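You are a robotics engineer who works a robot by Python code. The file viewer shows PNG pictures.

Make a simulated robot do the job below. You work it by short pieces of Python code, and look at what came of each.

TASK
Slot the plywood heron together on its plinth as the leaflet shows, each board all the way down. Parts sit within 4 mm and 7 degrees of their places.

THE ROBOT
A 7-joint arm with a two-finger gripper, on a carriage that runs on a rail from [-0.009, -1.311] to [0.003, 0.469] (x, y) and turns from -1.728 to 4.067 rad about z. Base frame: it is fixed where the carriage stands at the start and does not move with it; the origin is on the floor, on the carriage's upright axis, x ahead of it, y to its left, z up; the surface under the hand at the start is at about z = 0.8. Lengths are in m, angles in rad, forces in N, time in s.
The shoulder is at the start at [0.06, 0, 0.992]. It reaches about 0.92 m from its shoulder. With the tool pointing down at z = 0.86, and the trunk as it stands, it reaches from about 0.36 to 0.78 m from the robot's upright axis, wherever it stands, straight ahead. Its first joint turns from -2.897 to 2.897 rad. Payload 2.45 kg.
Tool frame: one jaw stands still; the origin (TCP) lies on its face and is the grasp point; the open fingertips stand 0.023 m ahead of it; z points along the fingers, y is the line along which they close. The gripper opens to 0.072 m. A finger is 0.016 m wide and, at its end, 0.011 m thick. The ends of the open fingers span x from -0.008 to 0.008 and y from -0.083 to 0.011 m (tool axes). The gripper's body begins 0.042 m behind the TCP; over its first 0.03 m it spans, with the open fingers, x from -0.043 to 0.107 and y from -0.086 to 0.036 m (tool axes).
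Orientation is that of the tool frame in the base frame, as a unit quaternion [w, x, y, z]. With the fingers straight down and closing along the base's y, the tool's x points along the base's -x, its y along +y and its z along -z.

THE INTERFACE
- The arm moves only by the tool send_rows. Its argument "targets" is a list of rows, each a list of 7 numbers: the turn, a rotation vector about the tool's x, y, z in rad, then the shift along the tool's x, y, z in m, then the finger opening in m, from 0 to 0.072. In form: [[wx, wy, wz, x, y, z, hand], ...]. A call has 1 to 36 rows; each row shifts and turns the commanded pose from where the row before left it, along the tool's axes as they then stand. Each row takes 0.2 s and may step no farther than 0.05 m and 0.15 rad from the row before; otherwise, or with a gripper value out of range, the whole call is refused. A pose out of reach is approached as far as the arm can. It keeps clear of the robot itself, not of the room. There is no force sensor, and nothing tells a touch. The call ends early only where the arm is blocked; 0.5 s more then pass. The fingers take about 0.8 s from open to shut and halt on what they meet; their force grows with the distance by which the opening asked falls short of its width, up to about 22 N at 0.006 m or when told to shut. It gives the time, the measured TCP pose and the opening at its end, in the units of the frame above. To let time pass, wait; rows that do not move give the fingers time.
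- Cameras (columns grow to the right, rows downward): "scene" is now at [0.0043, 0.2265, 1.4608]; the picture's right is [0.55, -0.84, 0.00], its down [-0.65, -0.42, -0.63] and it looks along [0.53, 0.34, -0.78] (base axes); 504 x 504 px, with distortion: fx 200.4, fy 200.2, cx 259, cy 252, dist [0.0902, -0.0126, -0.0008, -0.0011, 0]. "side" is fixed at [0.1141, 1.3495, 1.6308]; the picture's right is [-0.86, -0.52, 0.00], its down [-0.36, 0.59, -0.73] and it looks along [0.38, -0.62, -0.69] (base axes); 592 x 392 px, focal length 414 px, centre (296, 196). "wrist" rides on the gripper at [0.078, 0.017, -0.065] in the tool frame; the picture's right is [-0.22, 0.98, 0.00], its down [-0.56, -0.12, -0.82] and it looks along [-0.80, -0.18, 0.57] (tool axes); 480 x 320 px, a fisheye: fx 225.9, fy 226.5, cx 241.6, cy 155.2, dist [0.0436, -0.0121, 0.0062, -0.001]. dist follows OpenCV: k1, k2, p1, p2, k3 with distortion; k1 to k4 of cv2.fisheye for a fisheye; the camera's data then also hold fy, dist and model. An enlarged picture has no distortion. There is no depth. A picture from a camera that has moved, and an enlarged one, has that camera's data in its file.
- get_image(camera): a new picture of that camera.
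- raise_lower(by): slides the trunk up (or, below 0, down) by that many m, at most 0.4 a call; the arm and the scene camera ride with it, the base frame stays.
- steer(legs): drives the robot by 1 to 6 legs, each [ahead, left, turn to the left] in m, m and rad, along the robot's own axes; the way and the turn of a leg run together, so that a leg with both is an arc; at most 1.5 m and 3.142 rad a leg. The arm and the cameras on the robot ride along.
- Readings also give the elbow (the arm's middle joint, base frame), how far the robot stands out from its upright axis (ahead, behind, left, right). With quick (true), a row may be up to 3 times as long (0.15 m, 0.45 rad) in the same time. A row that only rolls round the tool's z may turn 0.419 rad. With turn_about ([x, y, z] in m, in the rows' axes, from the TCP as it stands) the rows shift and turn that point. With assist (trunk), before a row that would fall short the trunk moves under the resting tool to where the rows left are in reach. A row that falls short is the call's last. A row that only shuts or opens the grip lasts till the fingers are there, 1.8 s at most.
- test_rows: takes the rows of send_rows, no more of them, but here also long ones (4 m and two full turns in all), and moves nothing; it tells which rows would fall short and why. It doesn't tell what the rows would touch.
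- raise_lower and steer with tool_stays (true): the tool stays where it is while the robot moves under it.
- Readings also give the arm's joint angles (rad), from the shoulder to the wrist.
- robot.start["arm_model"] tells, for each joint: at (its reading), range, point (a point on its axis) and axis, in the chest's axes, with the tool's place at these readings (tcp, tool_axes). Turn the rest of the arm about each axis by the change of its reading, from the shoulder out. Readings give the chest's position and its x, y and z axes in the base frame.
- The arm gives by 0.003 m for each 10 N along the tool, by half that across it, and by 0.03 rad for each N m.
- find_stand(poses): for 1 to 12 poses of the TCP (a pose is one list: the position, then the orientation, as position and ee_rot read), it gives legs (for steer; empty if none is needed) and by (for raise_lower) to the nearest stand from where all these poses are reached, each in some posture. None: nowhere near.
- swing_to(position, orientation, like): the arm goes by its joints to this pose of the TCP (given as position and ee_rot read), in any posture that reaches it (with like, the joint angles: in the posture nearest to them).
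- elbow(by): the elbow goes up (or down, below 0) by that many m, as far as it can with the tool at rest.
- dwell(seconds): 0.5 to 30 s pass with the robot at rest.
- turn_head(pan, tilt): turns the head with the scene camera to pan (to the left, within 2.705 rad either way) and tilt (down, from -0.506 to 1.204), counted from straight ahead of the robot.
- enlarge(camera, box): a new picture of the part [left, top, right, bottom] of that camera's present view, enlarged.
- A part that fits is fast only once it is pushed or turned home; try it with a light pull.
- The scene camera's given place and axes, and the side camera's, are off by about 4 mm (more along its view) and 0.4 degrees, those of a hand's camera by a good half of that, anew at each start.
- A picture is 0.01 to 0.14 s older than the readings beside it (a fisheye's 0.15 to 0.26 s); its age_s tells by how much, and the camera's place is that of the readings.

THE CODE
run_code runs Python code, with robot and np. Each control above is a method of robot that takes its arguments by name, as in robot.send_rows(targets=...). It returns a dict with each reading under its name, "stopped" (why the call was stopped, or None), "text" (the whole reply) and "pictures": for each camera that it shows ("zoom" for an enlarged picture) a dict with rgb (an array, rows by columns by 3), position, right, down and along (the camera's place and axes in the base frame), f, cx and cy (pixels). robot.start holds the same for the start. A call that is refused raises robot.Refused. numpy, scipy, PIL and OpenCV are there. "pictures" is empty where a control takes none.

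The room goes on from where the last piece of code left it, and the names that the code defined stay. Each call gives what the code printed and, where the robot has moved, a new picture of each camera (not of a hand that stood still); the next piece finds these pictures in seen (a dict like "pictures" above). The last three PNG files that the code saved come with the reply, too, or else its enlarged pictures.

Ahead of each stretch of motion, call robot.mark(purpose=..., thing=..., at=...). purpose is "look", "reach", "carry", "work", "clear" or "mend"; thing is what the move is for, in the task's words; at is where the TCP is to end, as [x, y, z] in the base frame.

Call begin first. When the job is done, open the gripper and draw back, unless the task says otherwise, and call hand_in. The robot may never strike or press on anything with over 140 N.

Request:
begin()

```text
The code runs in /workdir/runs/start0.
time: 0.0
position: [0.3137, 0.1905, 1.1731]
ee_rot: [0.0, 0.0, 1.0, 0.0]
finger_gap: 0.0718
joint angles: [-0.503, -0.11, 0.129, 1.937, -0.447, 1.564, 0.166]
elbow: [0.0526, -0.0005, 1.398]
trunk travel left (down, up): [-0.475, 0.115]
robot x, y, heading: [-0.0015, -0.0005, -0.005]
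stands out: [0.363, 0.228, 0.68, 1.522]
chest position: [-0.0004, -0.0002, 0.9928]
chest axes: [[1.0, 0.0, 0.0], [0.0, 1.0, 0.0], [0.0, 0.0, 1.0]]
head pan, tilt: [0.578, 0.892]
at 0 s; pictures: scene, wrist, side
```

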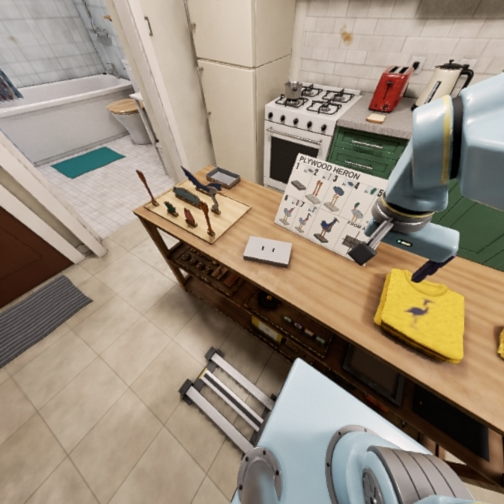

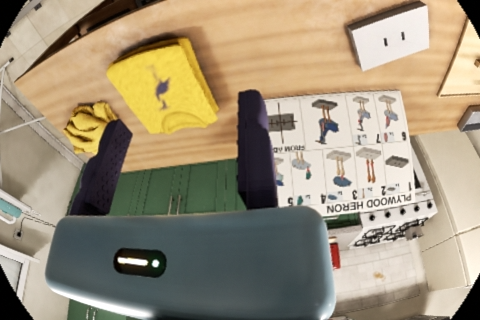

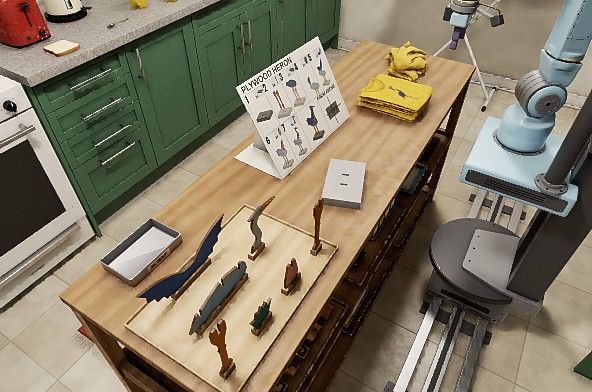

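```python
print(robot.start.keys())
print(robot.start['text'] if 'text' in robot.start else '')
print(robot.start['arm_model'])
from PIL import Image
def sv(r,name):
    Image.fromarray(r['pictures']['zoom']['rgb']).save(name); return r['pictures']['zoom']
z1=sv(robot.enlarge(camera='scene',box=[270,145,400,275]),'a.png')
z2=sv(robot.enlarge(camera='side',box=[230,30,360,180]),'b.png')
z3=sv(robot.enlarge(camera='side',box=[120,185,345,392]),'c.png')
print({k:(v.shape if k=='rgb' else v) for k,v in z1.items()})
```

```text
dict_keys(['stopped', 'text', 'time', 'position', 'ee_rot', 'finger_gap', 'joint angles', 'elbow', 'trunk travel left (down, up)', 'robot x, y, heading', 'stands out', 'chest position', 'chest axes', 'head pan, tilt', 'pictures', 'arm_model'])
time: 0.0
position: [0.3137, 0.1905, 1.1731]
ee_rot: [0.0, 0.0, 1.0, 0.0]
finger_gap: 0.0718
joint angles: [-0.503, -0.11, 0.129, 1.937, -0.447, 1.564, 0.166]
elbow: [0.0526, -0.0005, 1.398]
trunk travel left (down, up): [-0.475, 0.115]
robot x, y, heading: [-0.0015, -0.0005, -0.005]
stands out: [0.363, 0.228, 0.68, 1.522]
chest position: [-0.0004, -0.0002, 0.9928]
chest axes: [[1.0, 0.0, 0.0], [0.0, 1.0, 0.0], [0.0, 0.0, 1.0]]
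head pan, tilt: [0.578, 0.892]
{'at': [-0.50265, -0.10978, 0.12828, 1.93766, -0.44663, 1.56416, 0.16563], 'range': [[-2.86234, 2.86234], [-1.46608, 2.05949], [-2.56563, 2.56563], [0.03491, 2.56563], [-2.86234, 2.86234], [-2.86234, 2.86234], [-3.00197, 3.00197]], 'point': [[0.06, 0.0, -0.1684], [0.06, 0.0, 0.0], [0.0483, -0.0064, 0.121], [0.0518, 0.0011, 0.4076], [0.1406, 0.0661, 0.4181], [0.3132, 0.191, 0.3619], [0.3132, 0.191, 0.2919]], 'axis': [[0.0, 0.0, -1.0], [-0.4818, 0.8763, 0.0], [-0.096, -0.0528, 0.994], [-0.5893, 0.8078, -0.014], [0.7832, 0.567, -0.2552], [-0.1426, 0.8541, -0.5002], [0.0, 0.0, -1.0]], 'slides': [False, False, False, False, False, False, False], 'tcp': [0.3132, 0.191, 0.1803], 'tool_axes': [[-1.0, 0.0001, 0.0], [0.0001, 1.0, 0.0], [0.0, 0.0, -1.0]]}
{'position': array([0.0043, 0.2265, 1.4608]), 'right': array([ 0.546 , -0.8378,  0.    ]), 'down': array([-0.6518, -0.4248, -0.6282]), 'along': array([ 0.5263,  0.343 , -0.778 ]), 'f': 791.8, 'cx': -38.1, 'cy': 412.9, 'age_s': 0.088, 'rgb': (504, 504, 3)}
at 0 s; pictures: a.png, b.png, c.png
```

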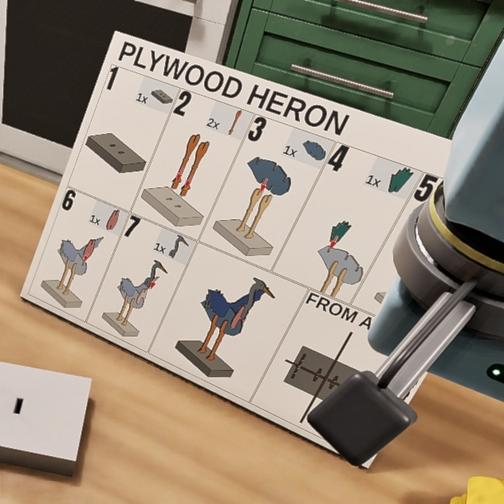

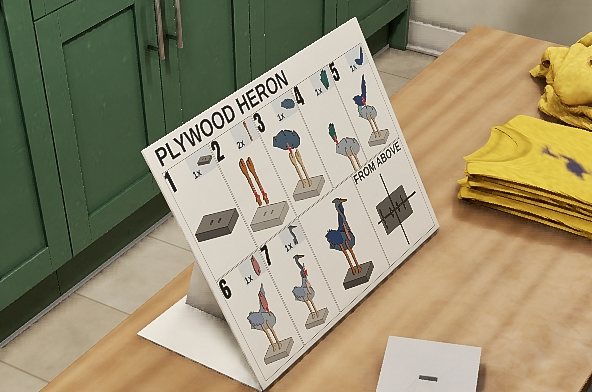

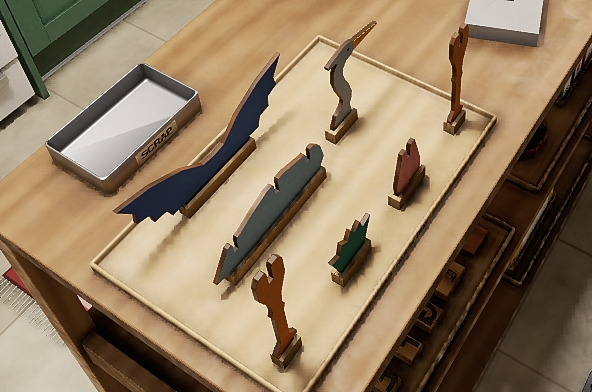

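```python
z1=sv(robot.enlarge(camera='scene',box=[285,155,355,225]),'a.png')
z2=sv(robot.enlarge(camera='scene',box=[275,190,345,260]),'b.png')
z3=sv(robot.enlarge(camera='side',box=[275,50,365,140]),'c.png')
```

```text
at 0 s; pictures: a.png, b.png, c.png
```

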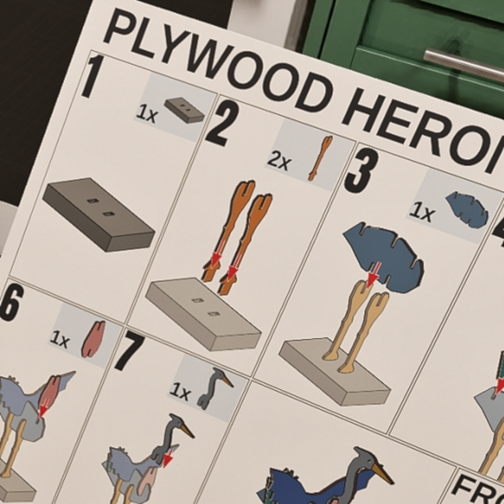

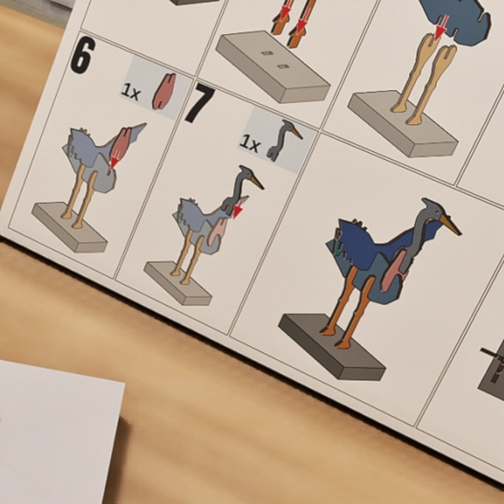

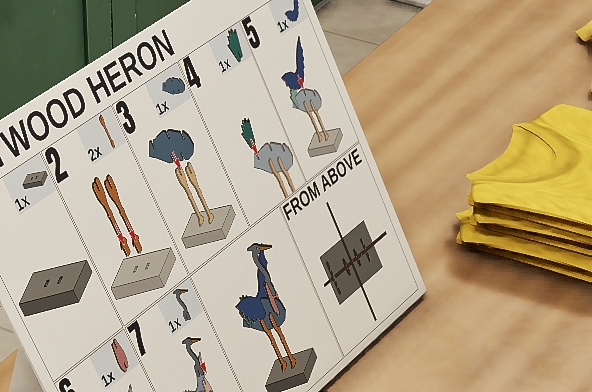

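```python
z1=sv(robot.enlarge(camera='wrist',box=[260,85,420,215]),'a.png')
z2=sv(robot.enlarge(camera='scene',box=[130,155,260,260]),'b.png')
z3=sv(robot.enlarge(camera='scene',box=[235,220,305,290]),'c.png')
```

```text
at 0 s; pictures: a.png, b.png, c.png
```

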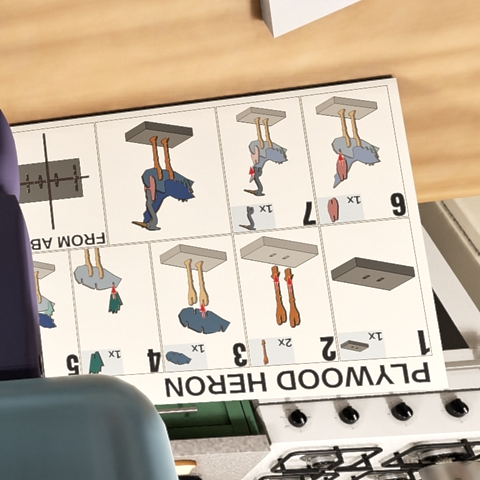

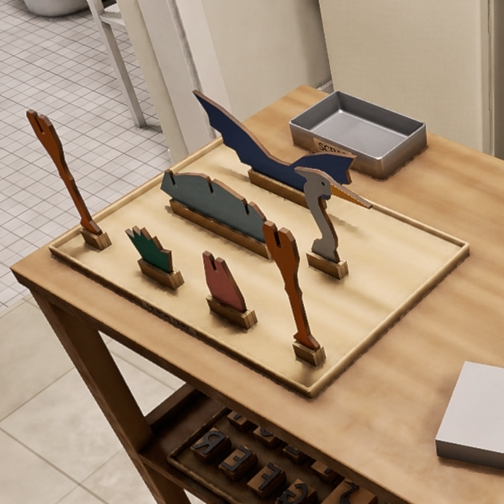

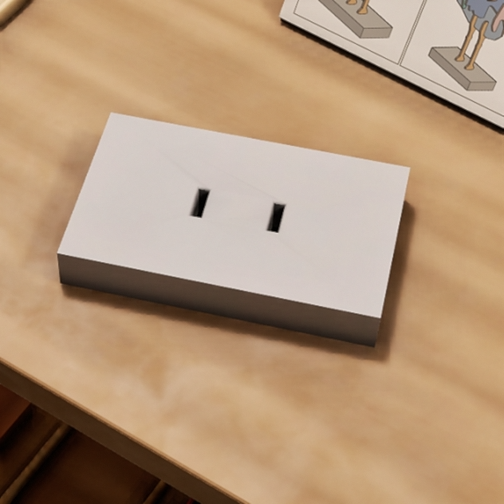

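```python
import cv2
def zoom(cam,box): return robot.enlarge(camera=cam,box=[int(b) for b in box])['pictures']['zoom']
def save(img,name,s=1):
    if isinstance(img,dict): img=img['rgb']
    im=Image.fromarray(np.ascontiguousarray(img))
    if s!=1: im=im.resize((int(im.width*s),int(im.height*s)),Image.BICUBIC)
    im.save(name)
save(zoom('scene',[290,160,340,210]),'a.png',2)
save(zoom('scene',[305,205,355,255]),'b.png',2)
save(zoom('scene',[275,195,325,245]),'c.png',2)
```

```text
at 0 s; pictures: a.png, b.png, c.png
```

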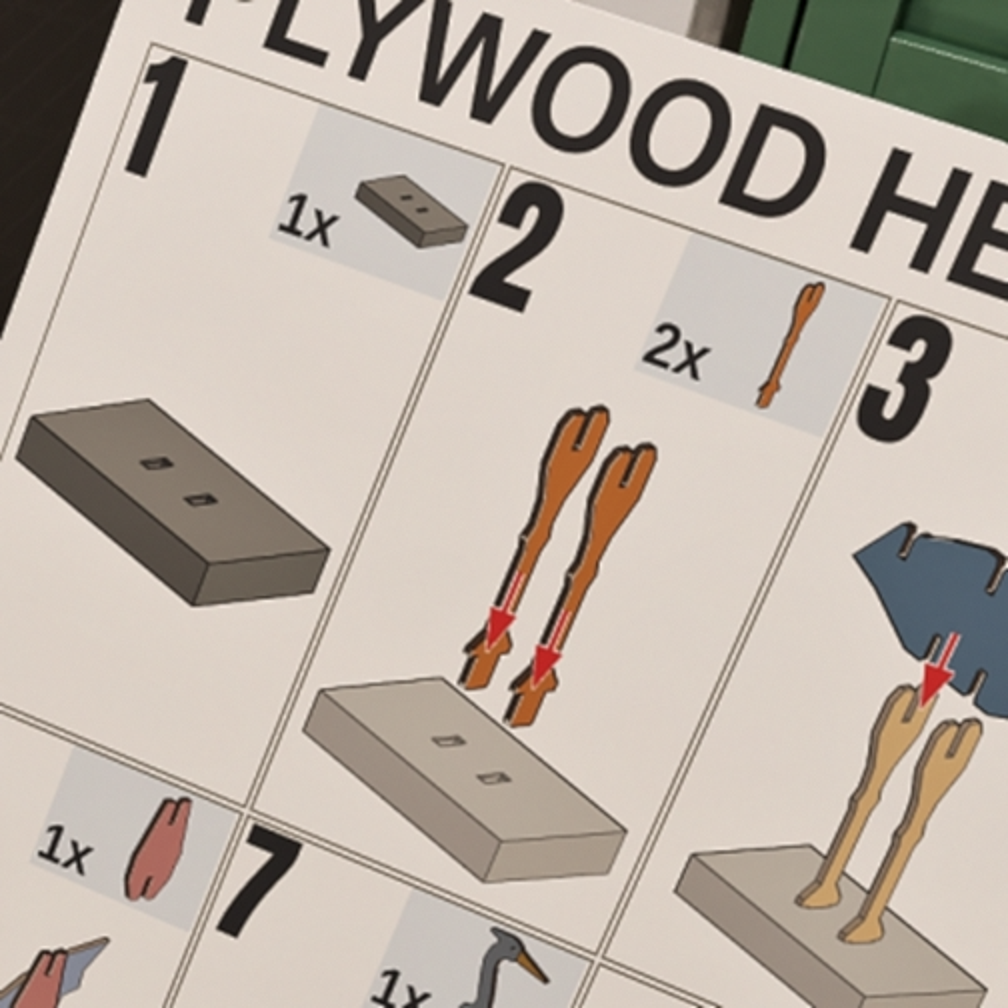

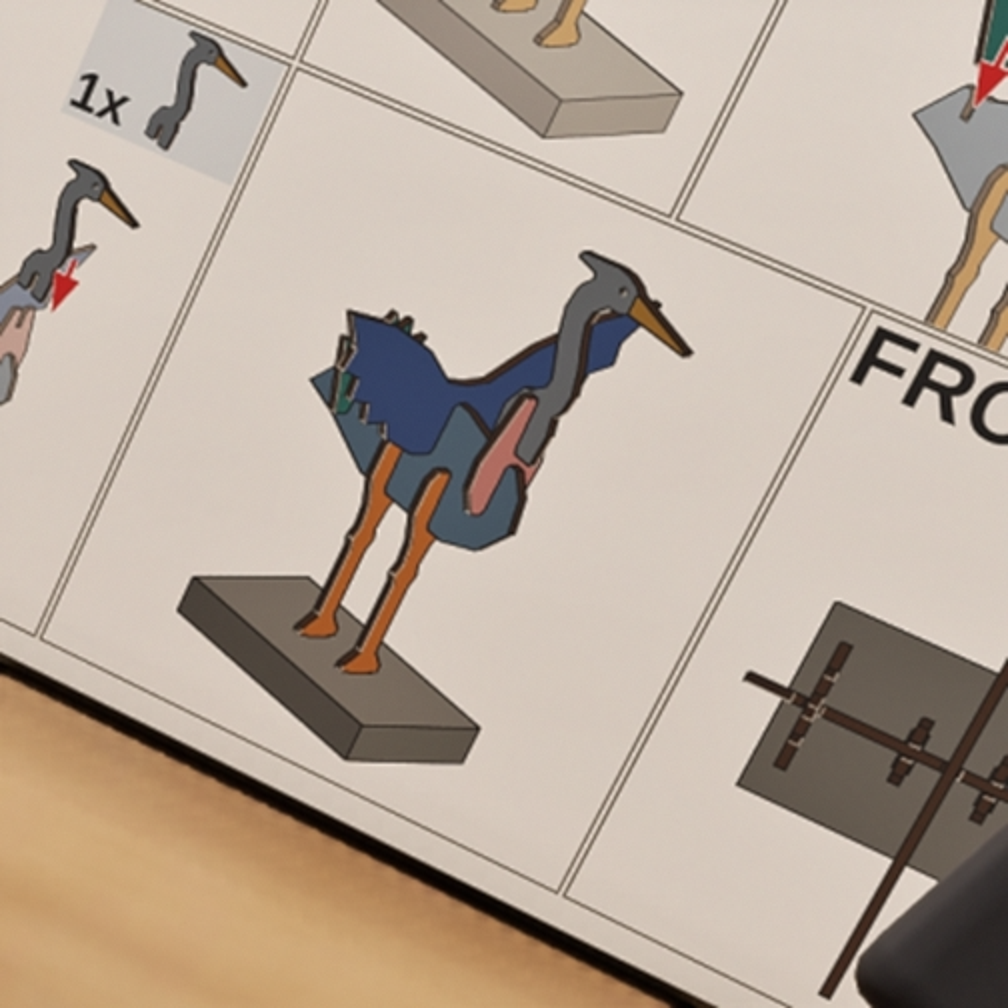

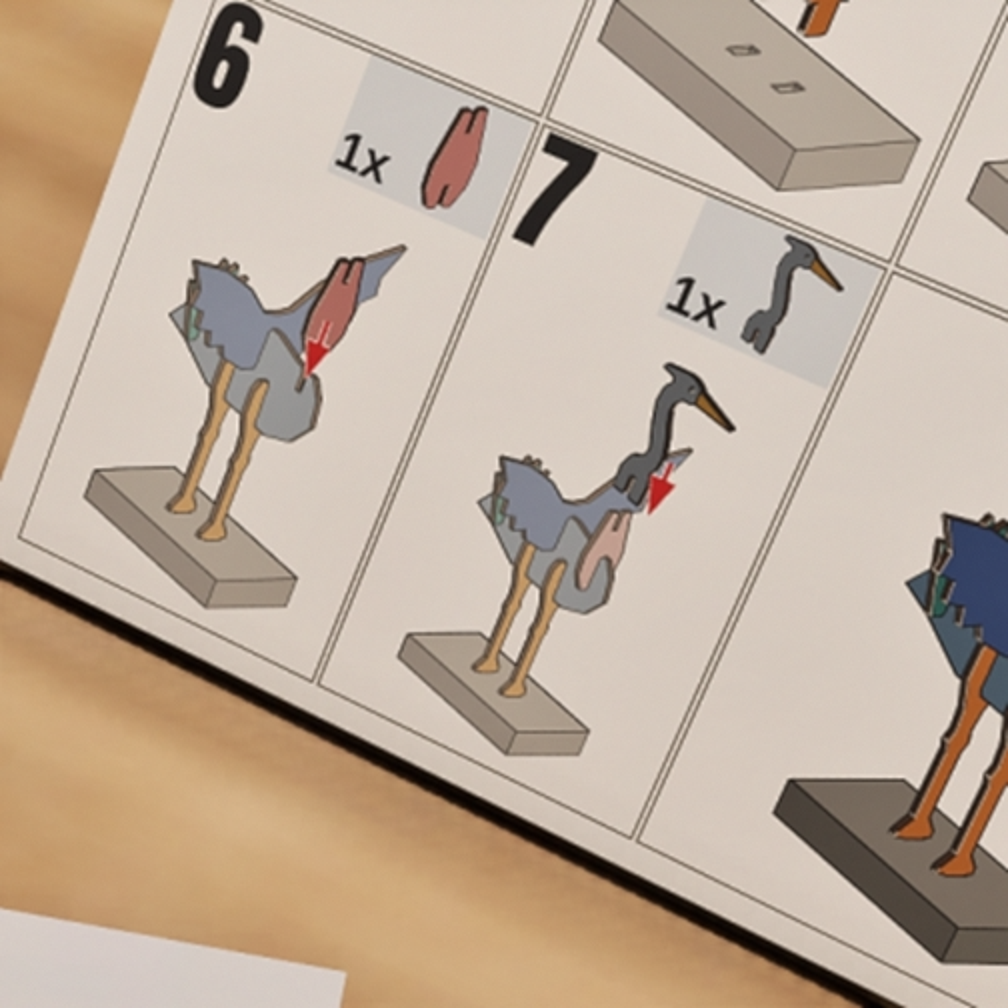

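```python
save(zoom('side',[300,80,360,140]),'a.png',2)
save(zoom('scene',[318,170,368,220]),'b.png',2)
save(zoom('side',[290,50,350,110]),'c.png',2)
```

```text
at 0 s; pictures: a.png, b.png, c.png
```

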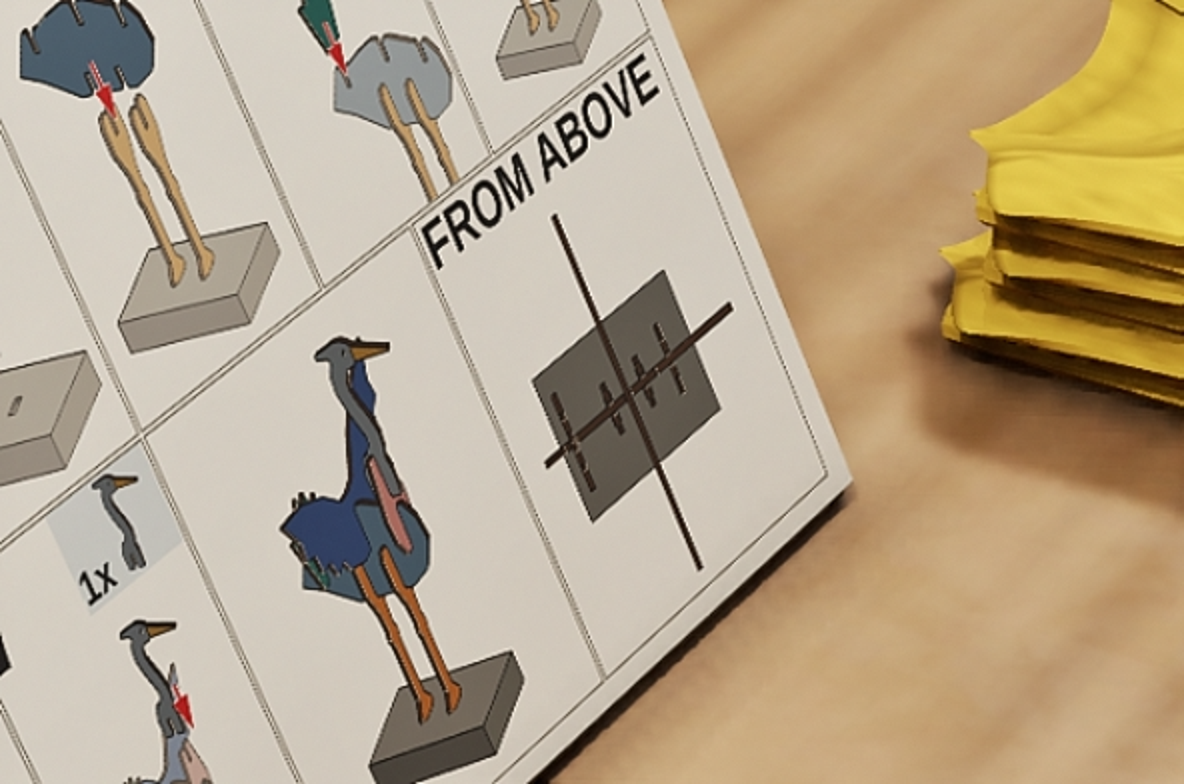

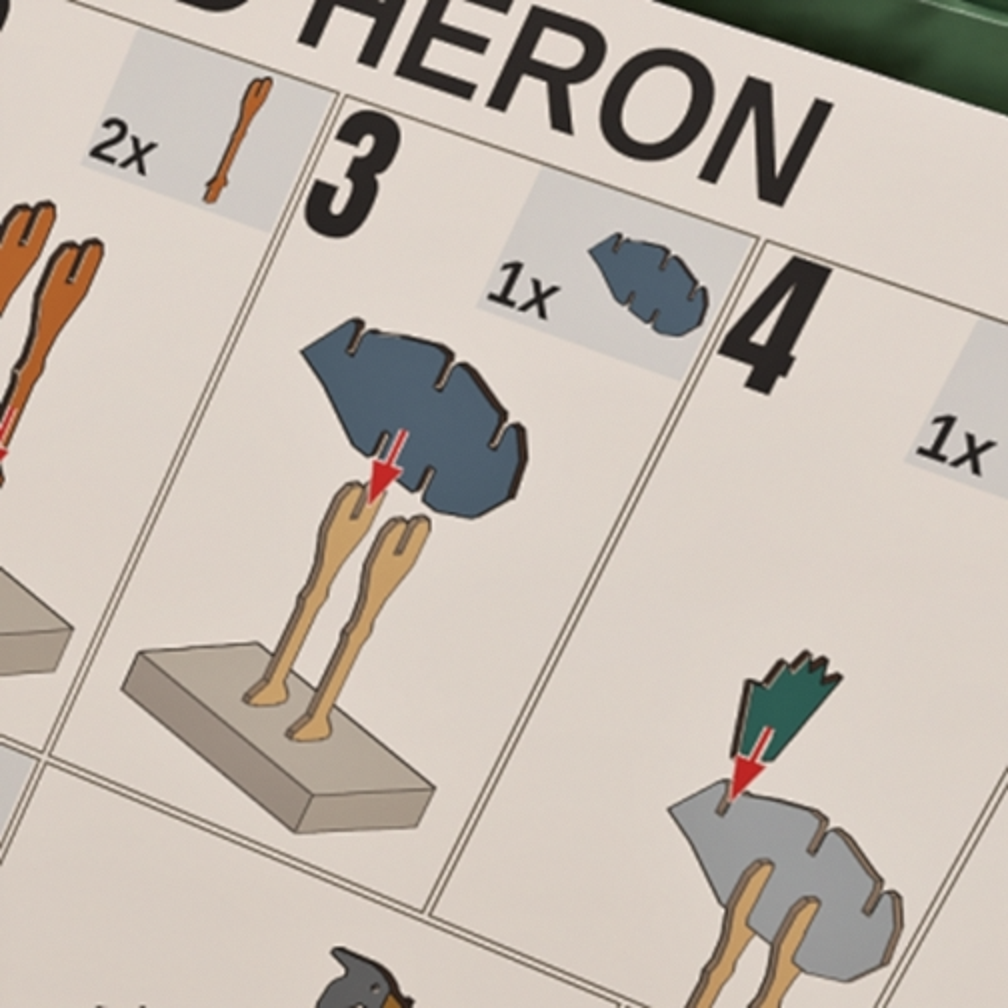

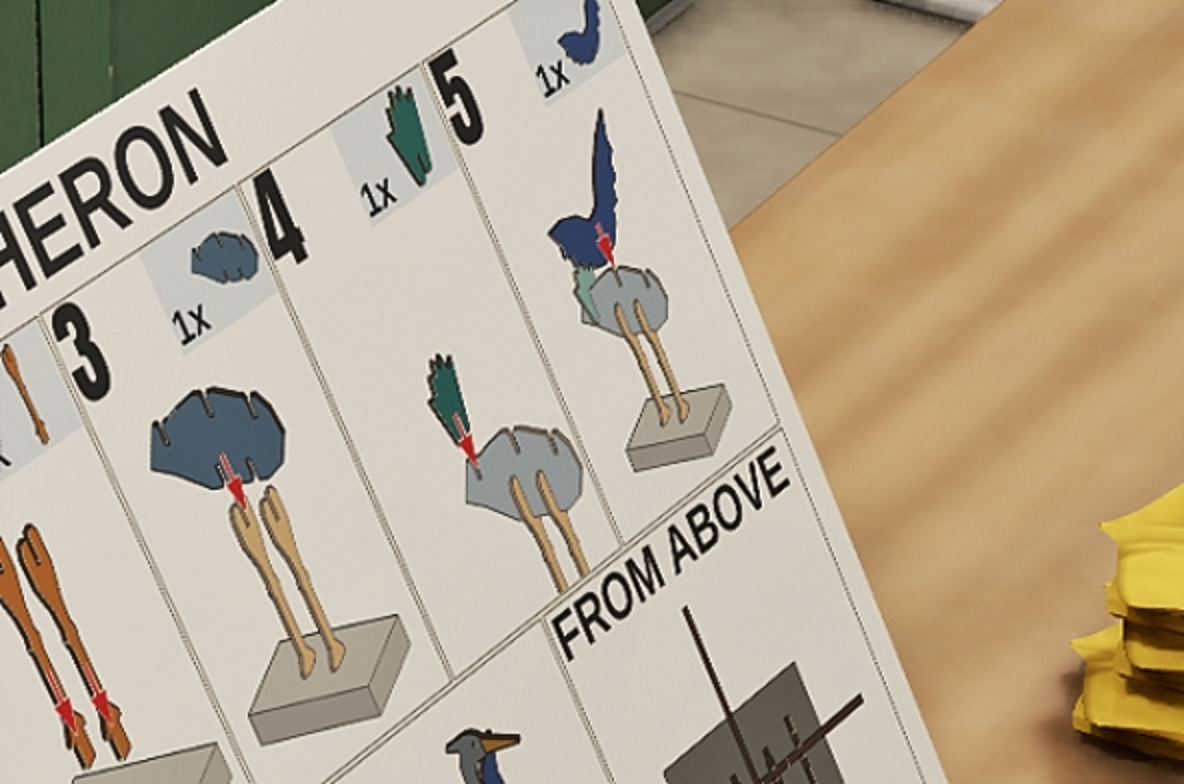

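```python
save(zoom('scene',[130,160,190,220]),'a.png',2)
save(zoom('scene',[165,160,230,225]),'b.png',2)
save(zoom('scene',[165,190,225,250]),'c.png',2)
```

```text
at 0 s; pictures: a.png, b.png, c.png
```

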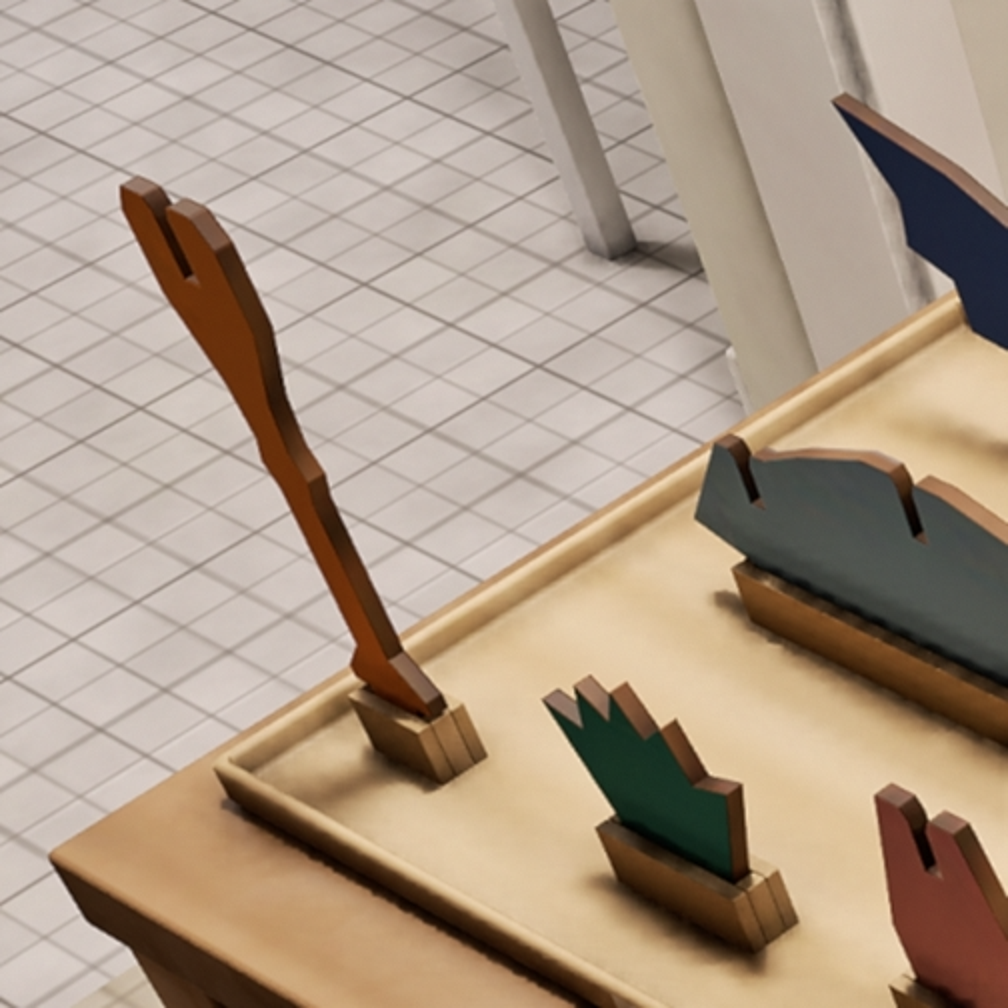

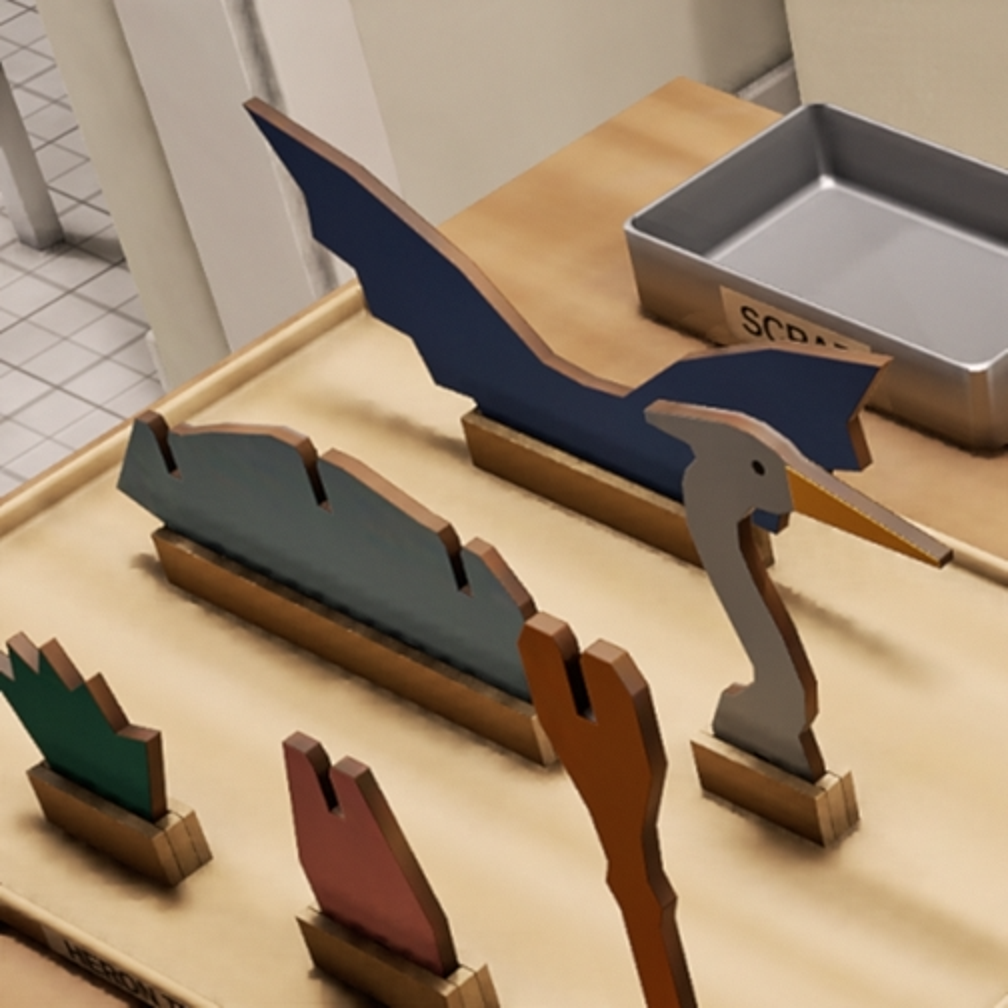

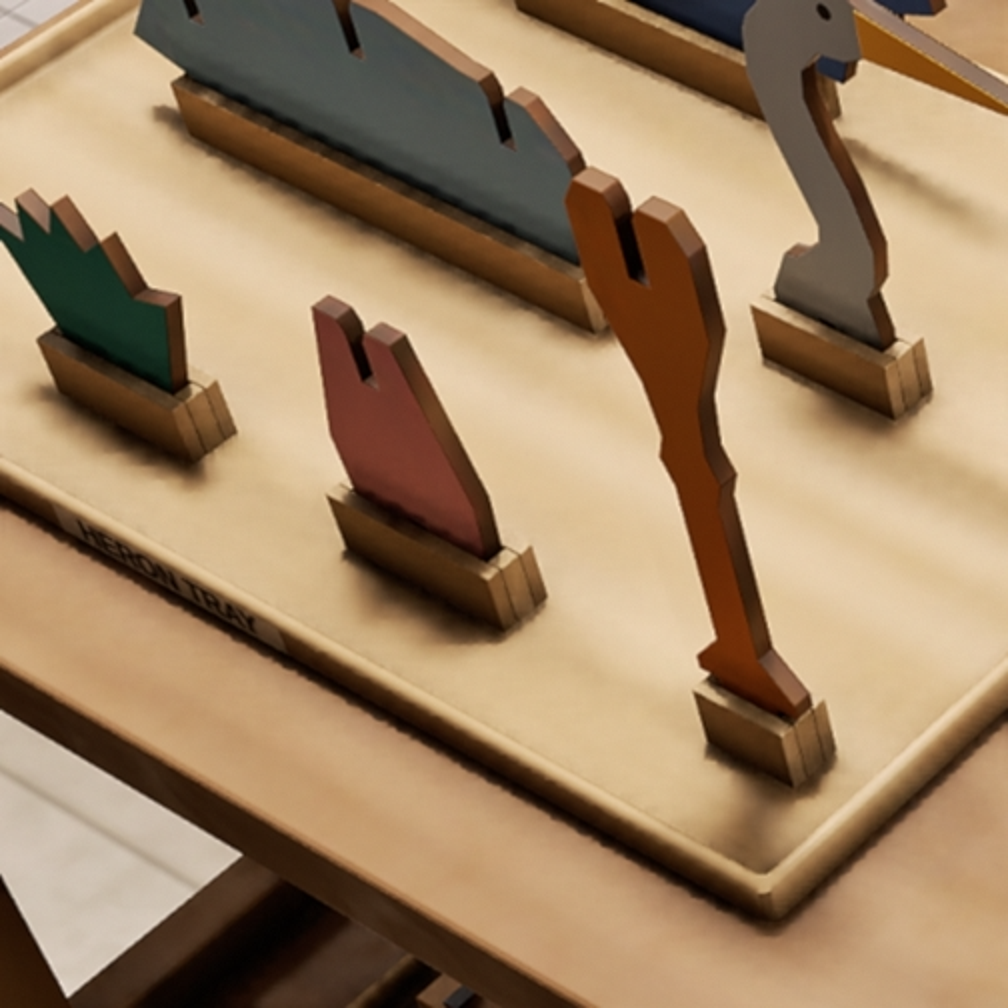

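```python
from PIL import ImageDraw
from scipy.spatial.transform import Rotation as Rot
from scipy.optimize import least_squares
np.set_printoptions(precision=4,suppress=True,linewidth=160)
LIB={}
def Z(name,cam,box):
    r=robot.enlarge(camera=cam,box=[int(round(b)) for b in box]); p=dict(r['pictures']['zoom']); p['cam']=cam
    p['r']={k:v for k,v in r.items() if k not in('pictures','text')}; LIB[name]=p; return p
def axes(p): 
    R=np.array([p['right'],p['down'],p['along']]).T
    u,_,v=np.linalg.svd(R); return u@v
def ray0(p,u,v):
    d=axes(p)@np.array([(u-p['cx'])/p['f'],(v-p['cy'])/p['f'],1]); return np.array(p['position']),d/np.linalg.norm(d)
def onz0(p,u,v,z):
    o,d=ray0(p,u,v); return o+d*(z-o[2])/d[2]
def tri(rays):
    A=np.zeros((3,3));b=np.zeros(3)
    for o,d in rays:
        M=np.eye(3)-np.outer(d,d);A+=M;b+=M@o
    X=np.linalg.solve(A,b); return X,[round(1000*np.linalg.norm(np.cross(X-o,d)),2) for o,d in rays]
p=Z('s0_plinth','scene',[235,220,305,290]); print({k:v for k,v in p.items() if k!='rgb'})
q=Z('d0_plinth','side',[295,148,394,214]); print({k:v for k,v in q.items() if k not in('rgb','r')})
w=Z('w0_plinth','wrist',[340,0,445,75]); print({k:v for k,v in w.items() if k not in('rgb','r')},w['rgb'].shape)
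for n,b in dict(a=[130,160,200,230],b=[170,160,240,230],c=[165,185,235,255],d=[190,180,260,250]).items(): Z('s0_'+n,'scene',b)
save(p,'a.png',2);save(q,'b.png',2);save(w,'c.png',2)
```

```text
{'position': array([0.0043, 0.2265, 1.4608]), 'right': array([ 0.546 , -0.8378,  0.    ]), 'down': array([-0.6518, -0.4248, -0.6282]), 'along': array([ 0.5263,  0.343 , -0.778 ]), 'f': 1445.1, 'cx': 173.2, 'cy': 230.4, 'age_s': 0.088, 'cam': 'scene', 'r': {'stopped': None, '7.21 times; it has an f, cx and cy of its own': ''}}
{'position': array([0.1141, 1.3495, 1.6308]), 'right': array([-0.8561, -0.5169,  0.    ]), 'down': array([-0.3557,  0.5892, -0.7255]), 'along': array([ 0.375 , -0.6211, -0.6882]), 'f': 2458.8, 'cx': 7.9, 'cy': 285.1, 'age_s': 0.067, 'cam': 'side'}
{'position': array([0.2353, 0.2076, 1.2374]), 'right': array([0.2177, 0.976 , 0.0013]), 'down': array([ 0.5597, -0.1259,  0.8191]), 'along': array([ 0.7996, -0.1775, -0.5737]), 'f': 467.4, 'cx': -224.7, 'cy': 599.2, 'age_s': 0.163, 'cam': 'wrist'} (480, 480, 3)
at 0 s; pictures: a.png, b.png, c.png
```

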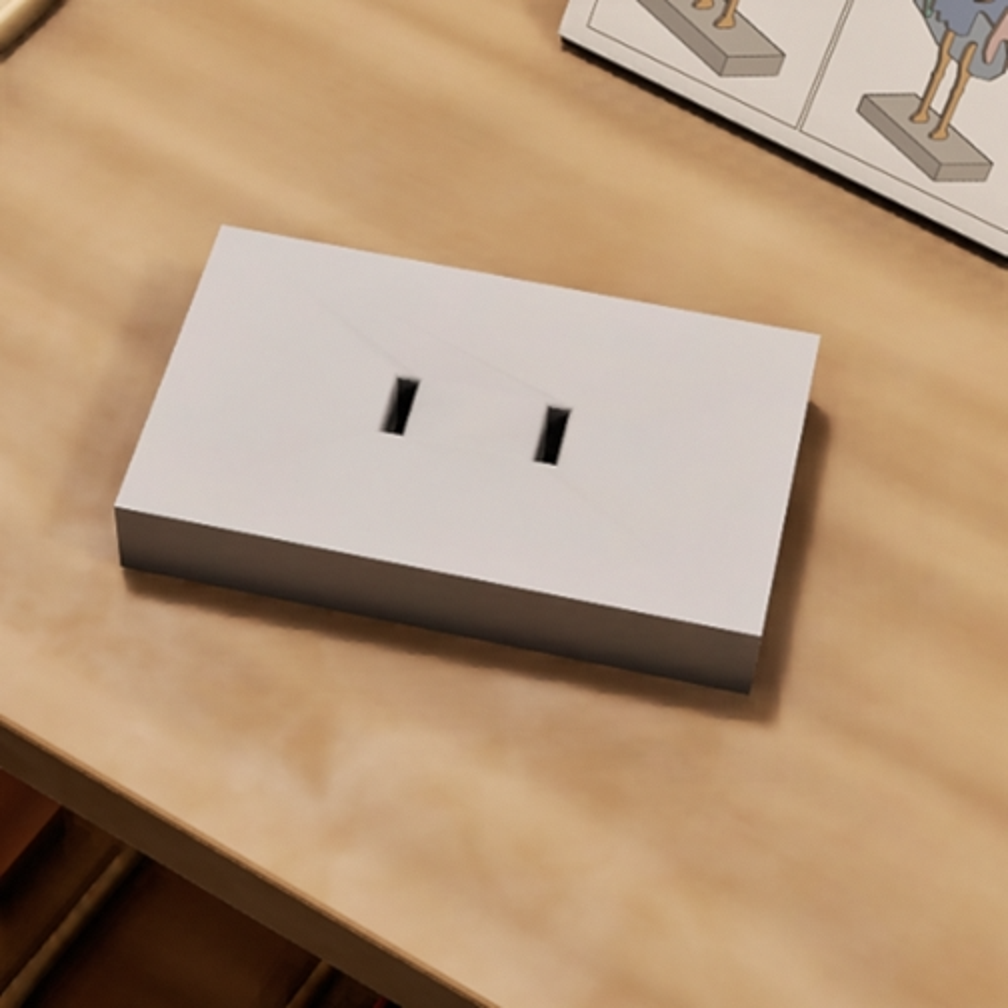

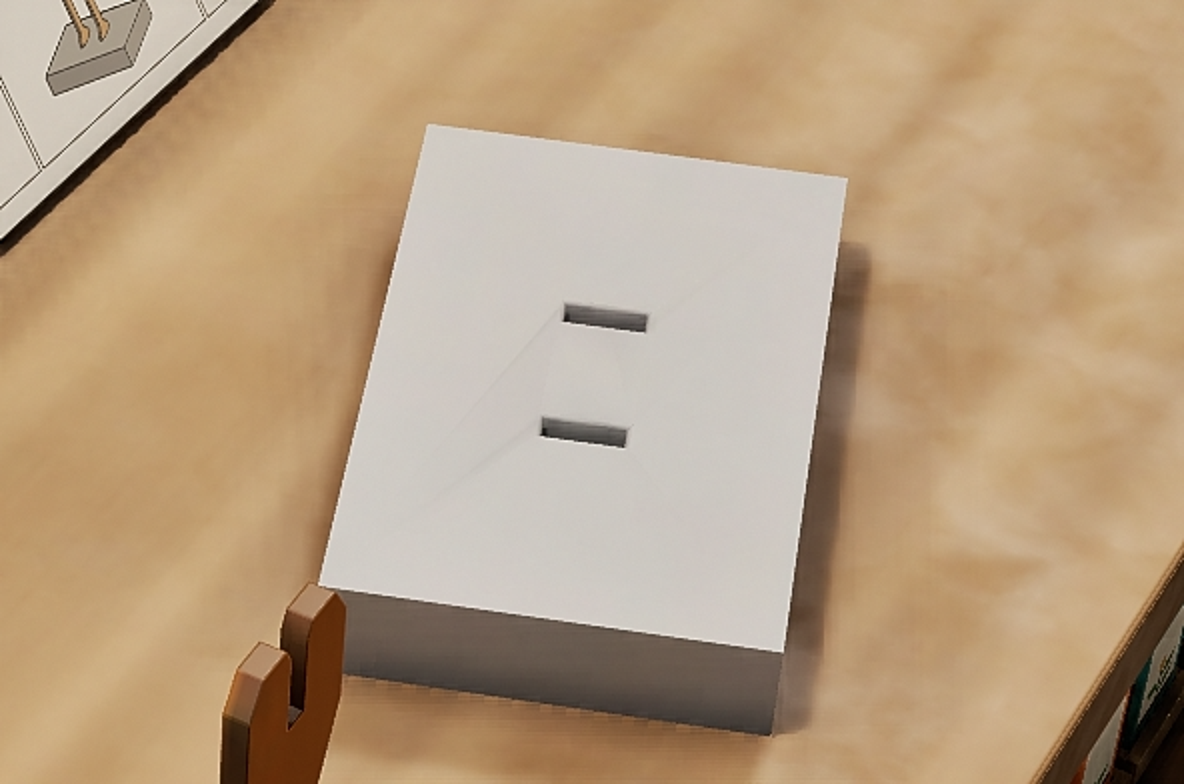

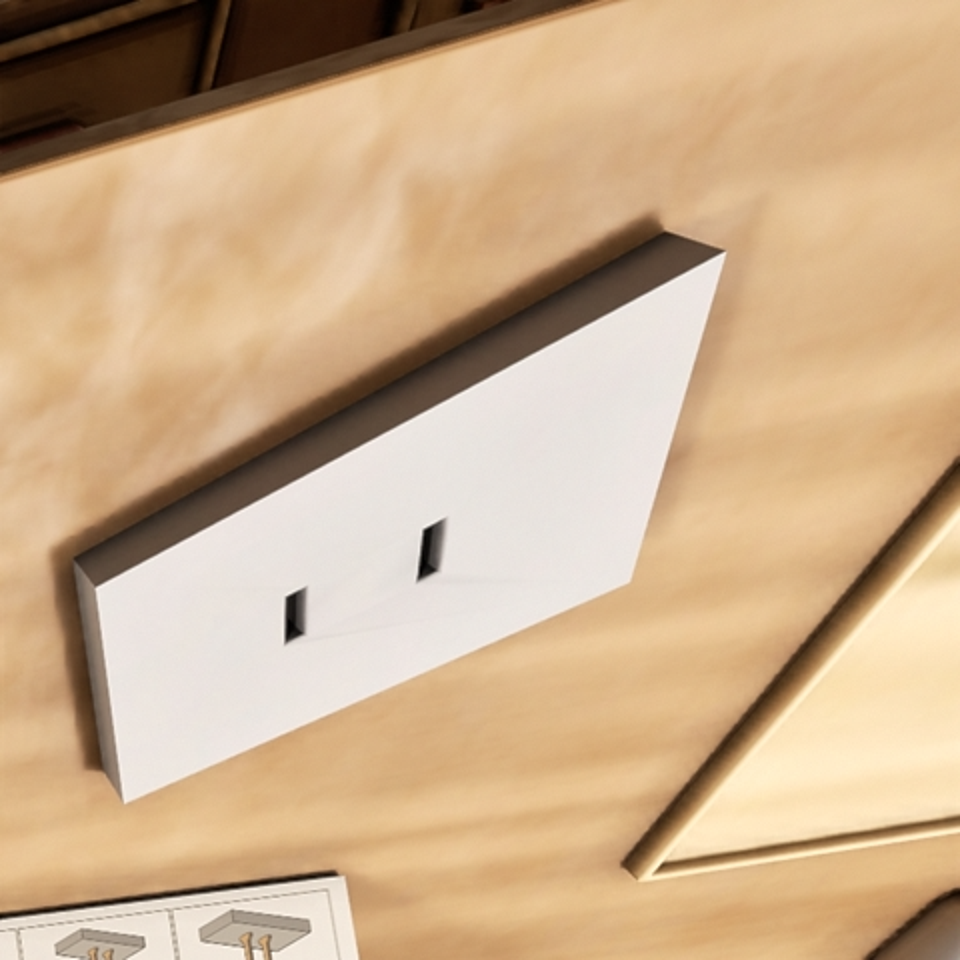

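```python
C={'A':[(222,225),(319,585),(630,583)],'B':[(820,335),(428,124),(124,803)],'C':[(762,636),(848,178),(97,587)],'D':[(115,506),(784,652),(726,251)]}
PC={}
for k,v in C.items():
    X,e=tri([ray0(pp,a/2,b/2) for pp,(a,b) in zip((p,q,w),v)]);PC[k]=X;print(k,X,e)
print([np.linalg.norm(PC[a]-PC[b]) for a,b in('AB','BC','CD','DA')], np.degrees(np.arctan2(*(PC['A']-PC['B'])[1::-1])))
save(Z('d0_a','side',[175,290,330,392]),'a.png',2)
save(Z('d0_b','side',[125,205,280,330]),'b.png',2)
save(Z('d0_c','side',[215,190,345,300]),'c.png',2)
```

```text
A [0.4891 0.5892 0.8255] [np.float64(1.63), np.float64(0.55), np.float64(1.27)]
B [0.549  0.4187 0.8245] [np.float64(2.49), np.float64(0.55), np.float64(2.16)]
C [0.4447 0.3824 0.8245] [np.float64(2.45), np.float64(0.49), np.float64(2.25)]
D [0.3848 0.5529 0.8251] [np.float64(1.11), np.float64(0.34), np.float64(1.05)]
[np.float64(0.18074445126349384), np.float64(0.1104649553431184), np.float64(0.1807482686166565), np.float64(0.11041297768303676)] 109.35879382224513
at 0 s; pictures: a.png, b.png, c.png
```

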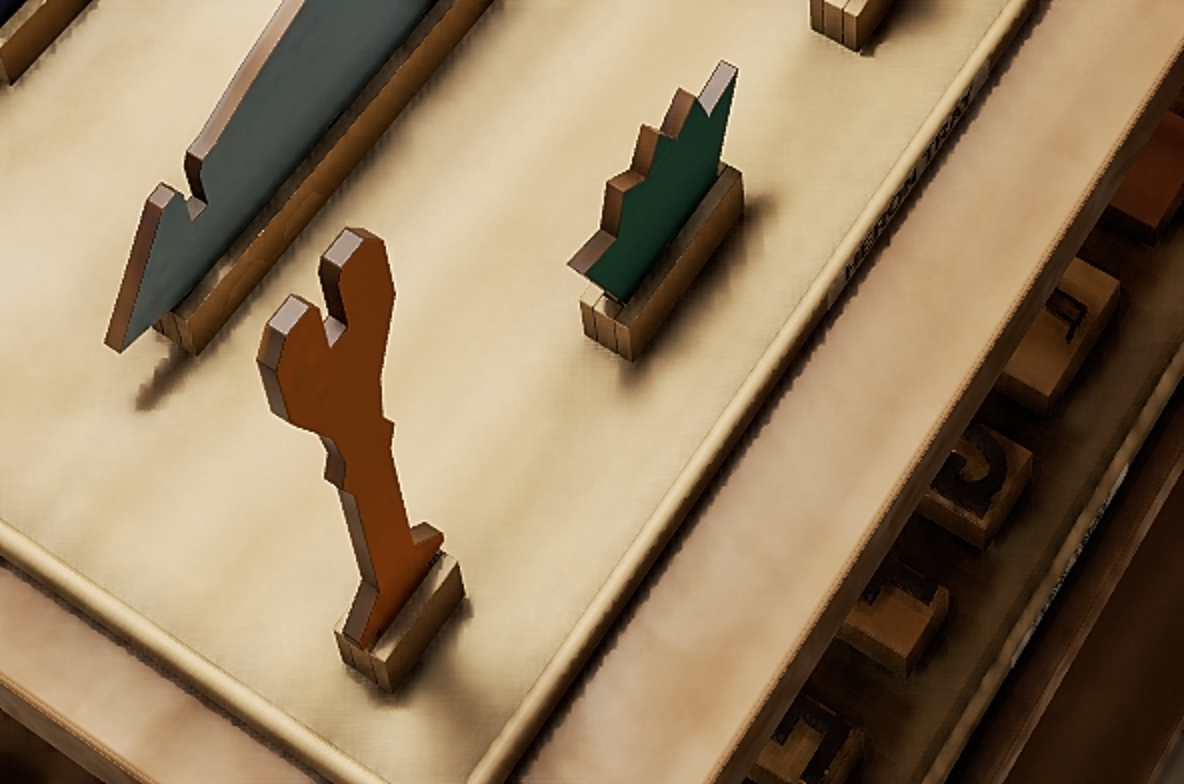

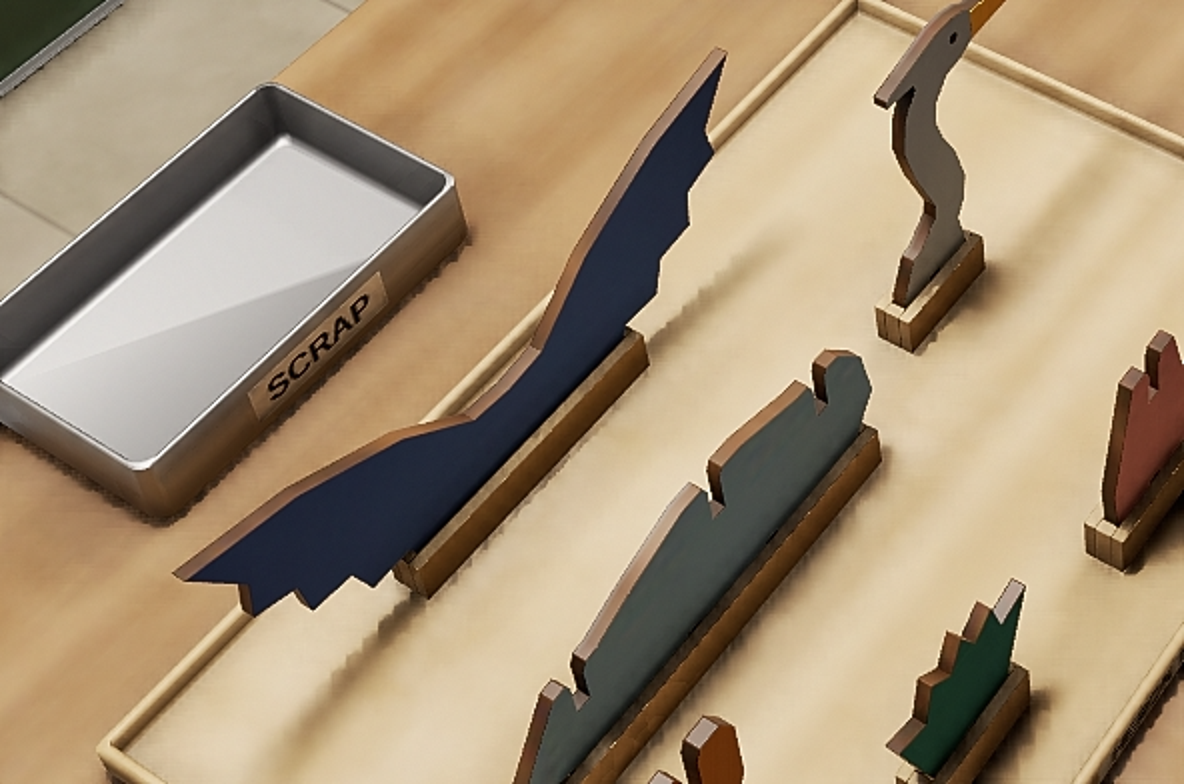

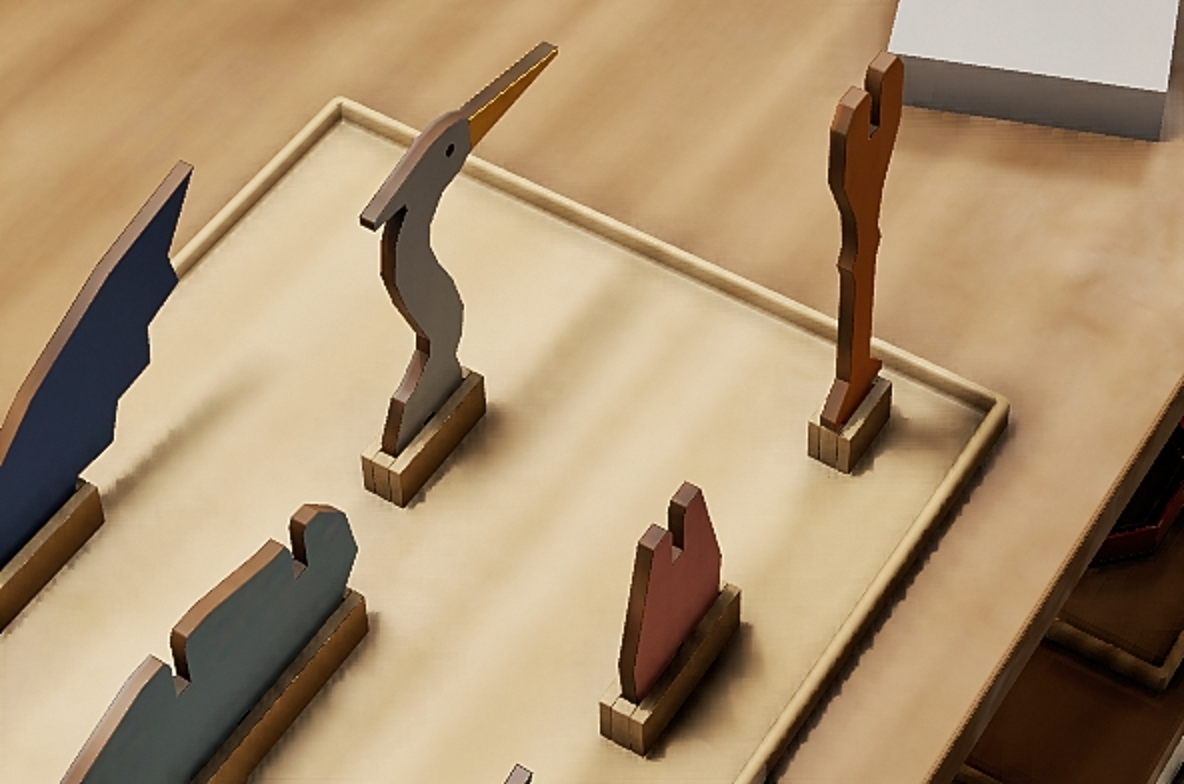

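```python
for n in 'abc': print(n,LIB['s0_'+n]['f'])
save(LIB['s0_a'],'a.png',2);save(LIB['s0_b'],'b.png',2);save(LIB['s0_c'],'c.png',2)
```

```text
a 1475.0
b 1470.2
c 1457.5
at 0 s; pictures: a.png, b.png, c.png
```

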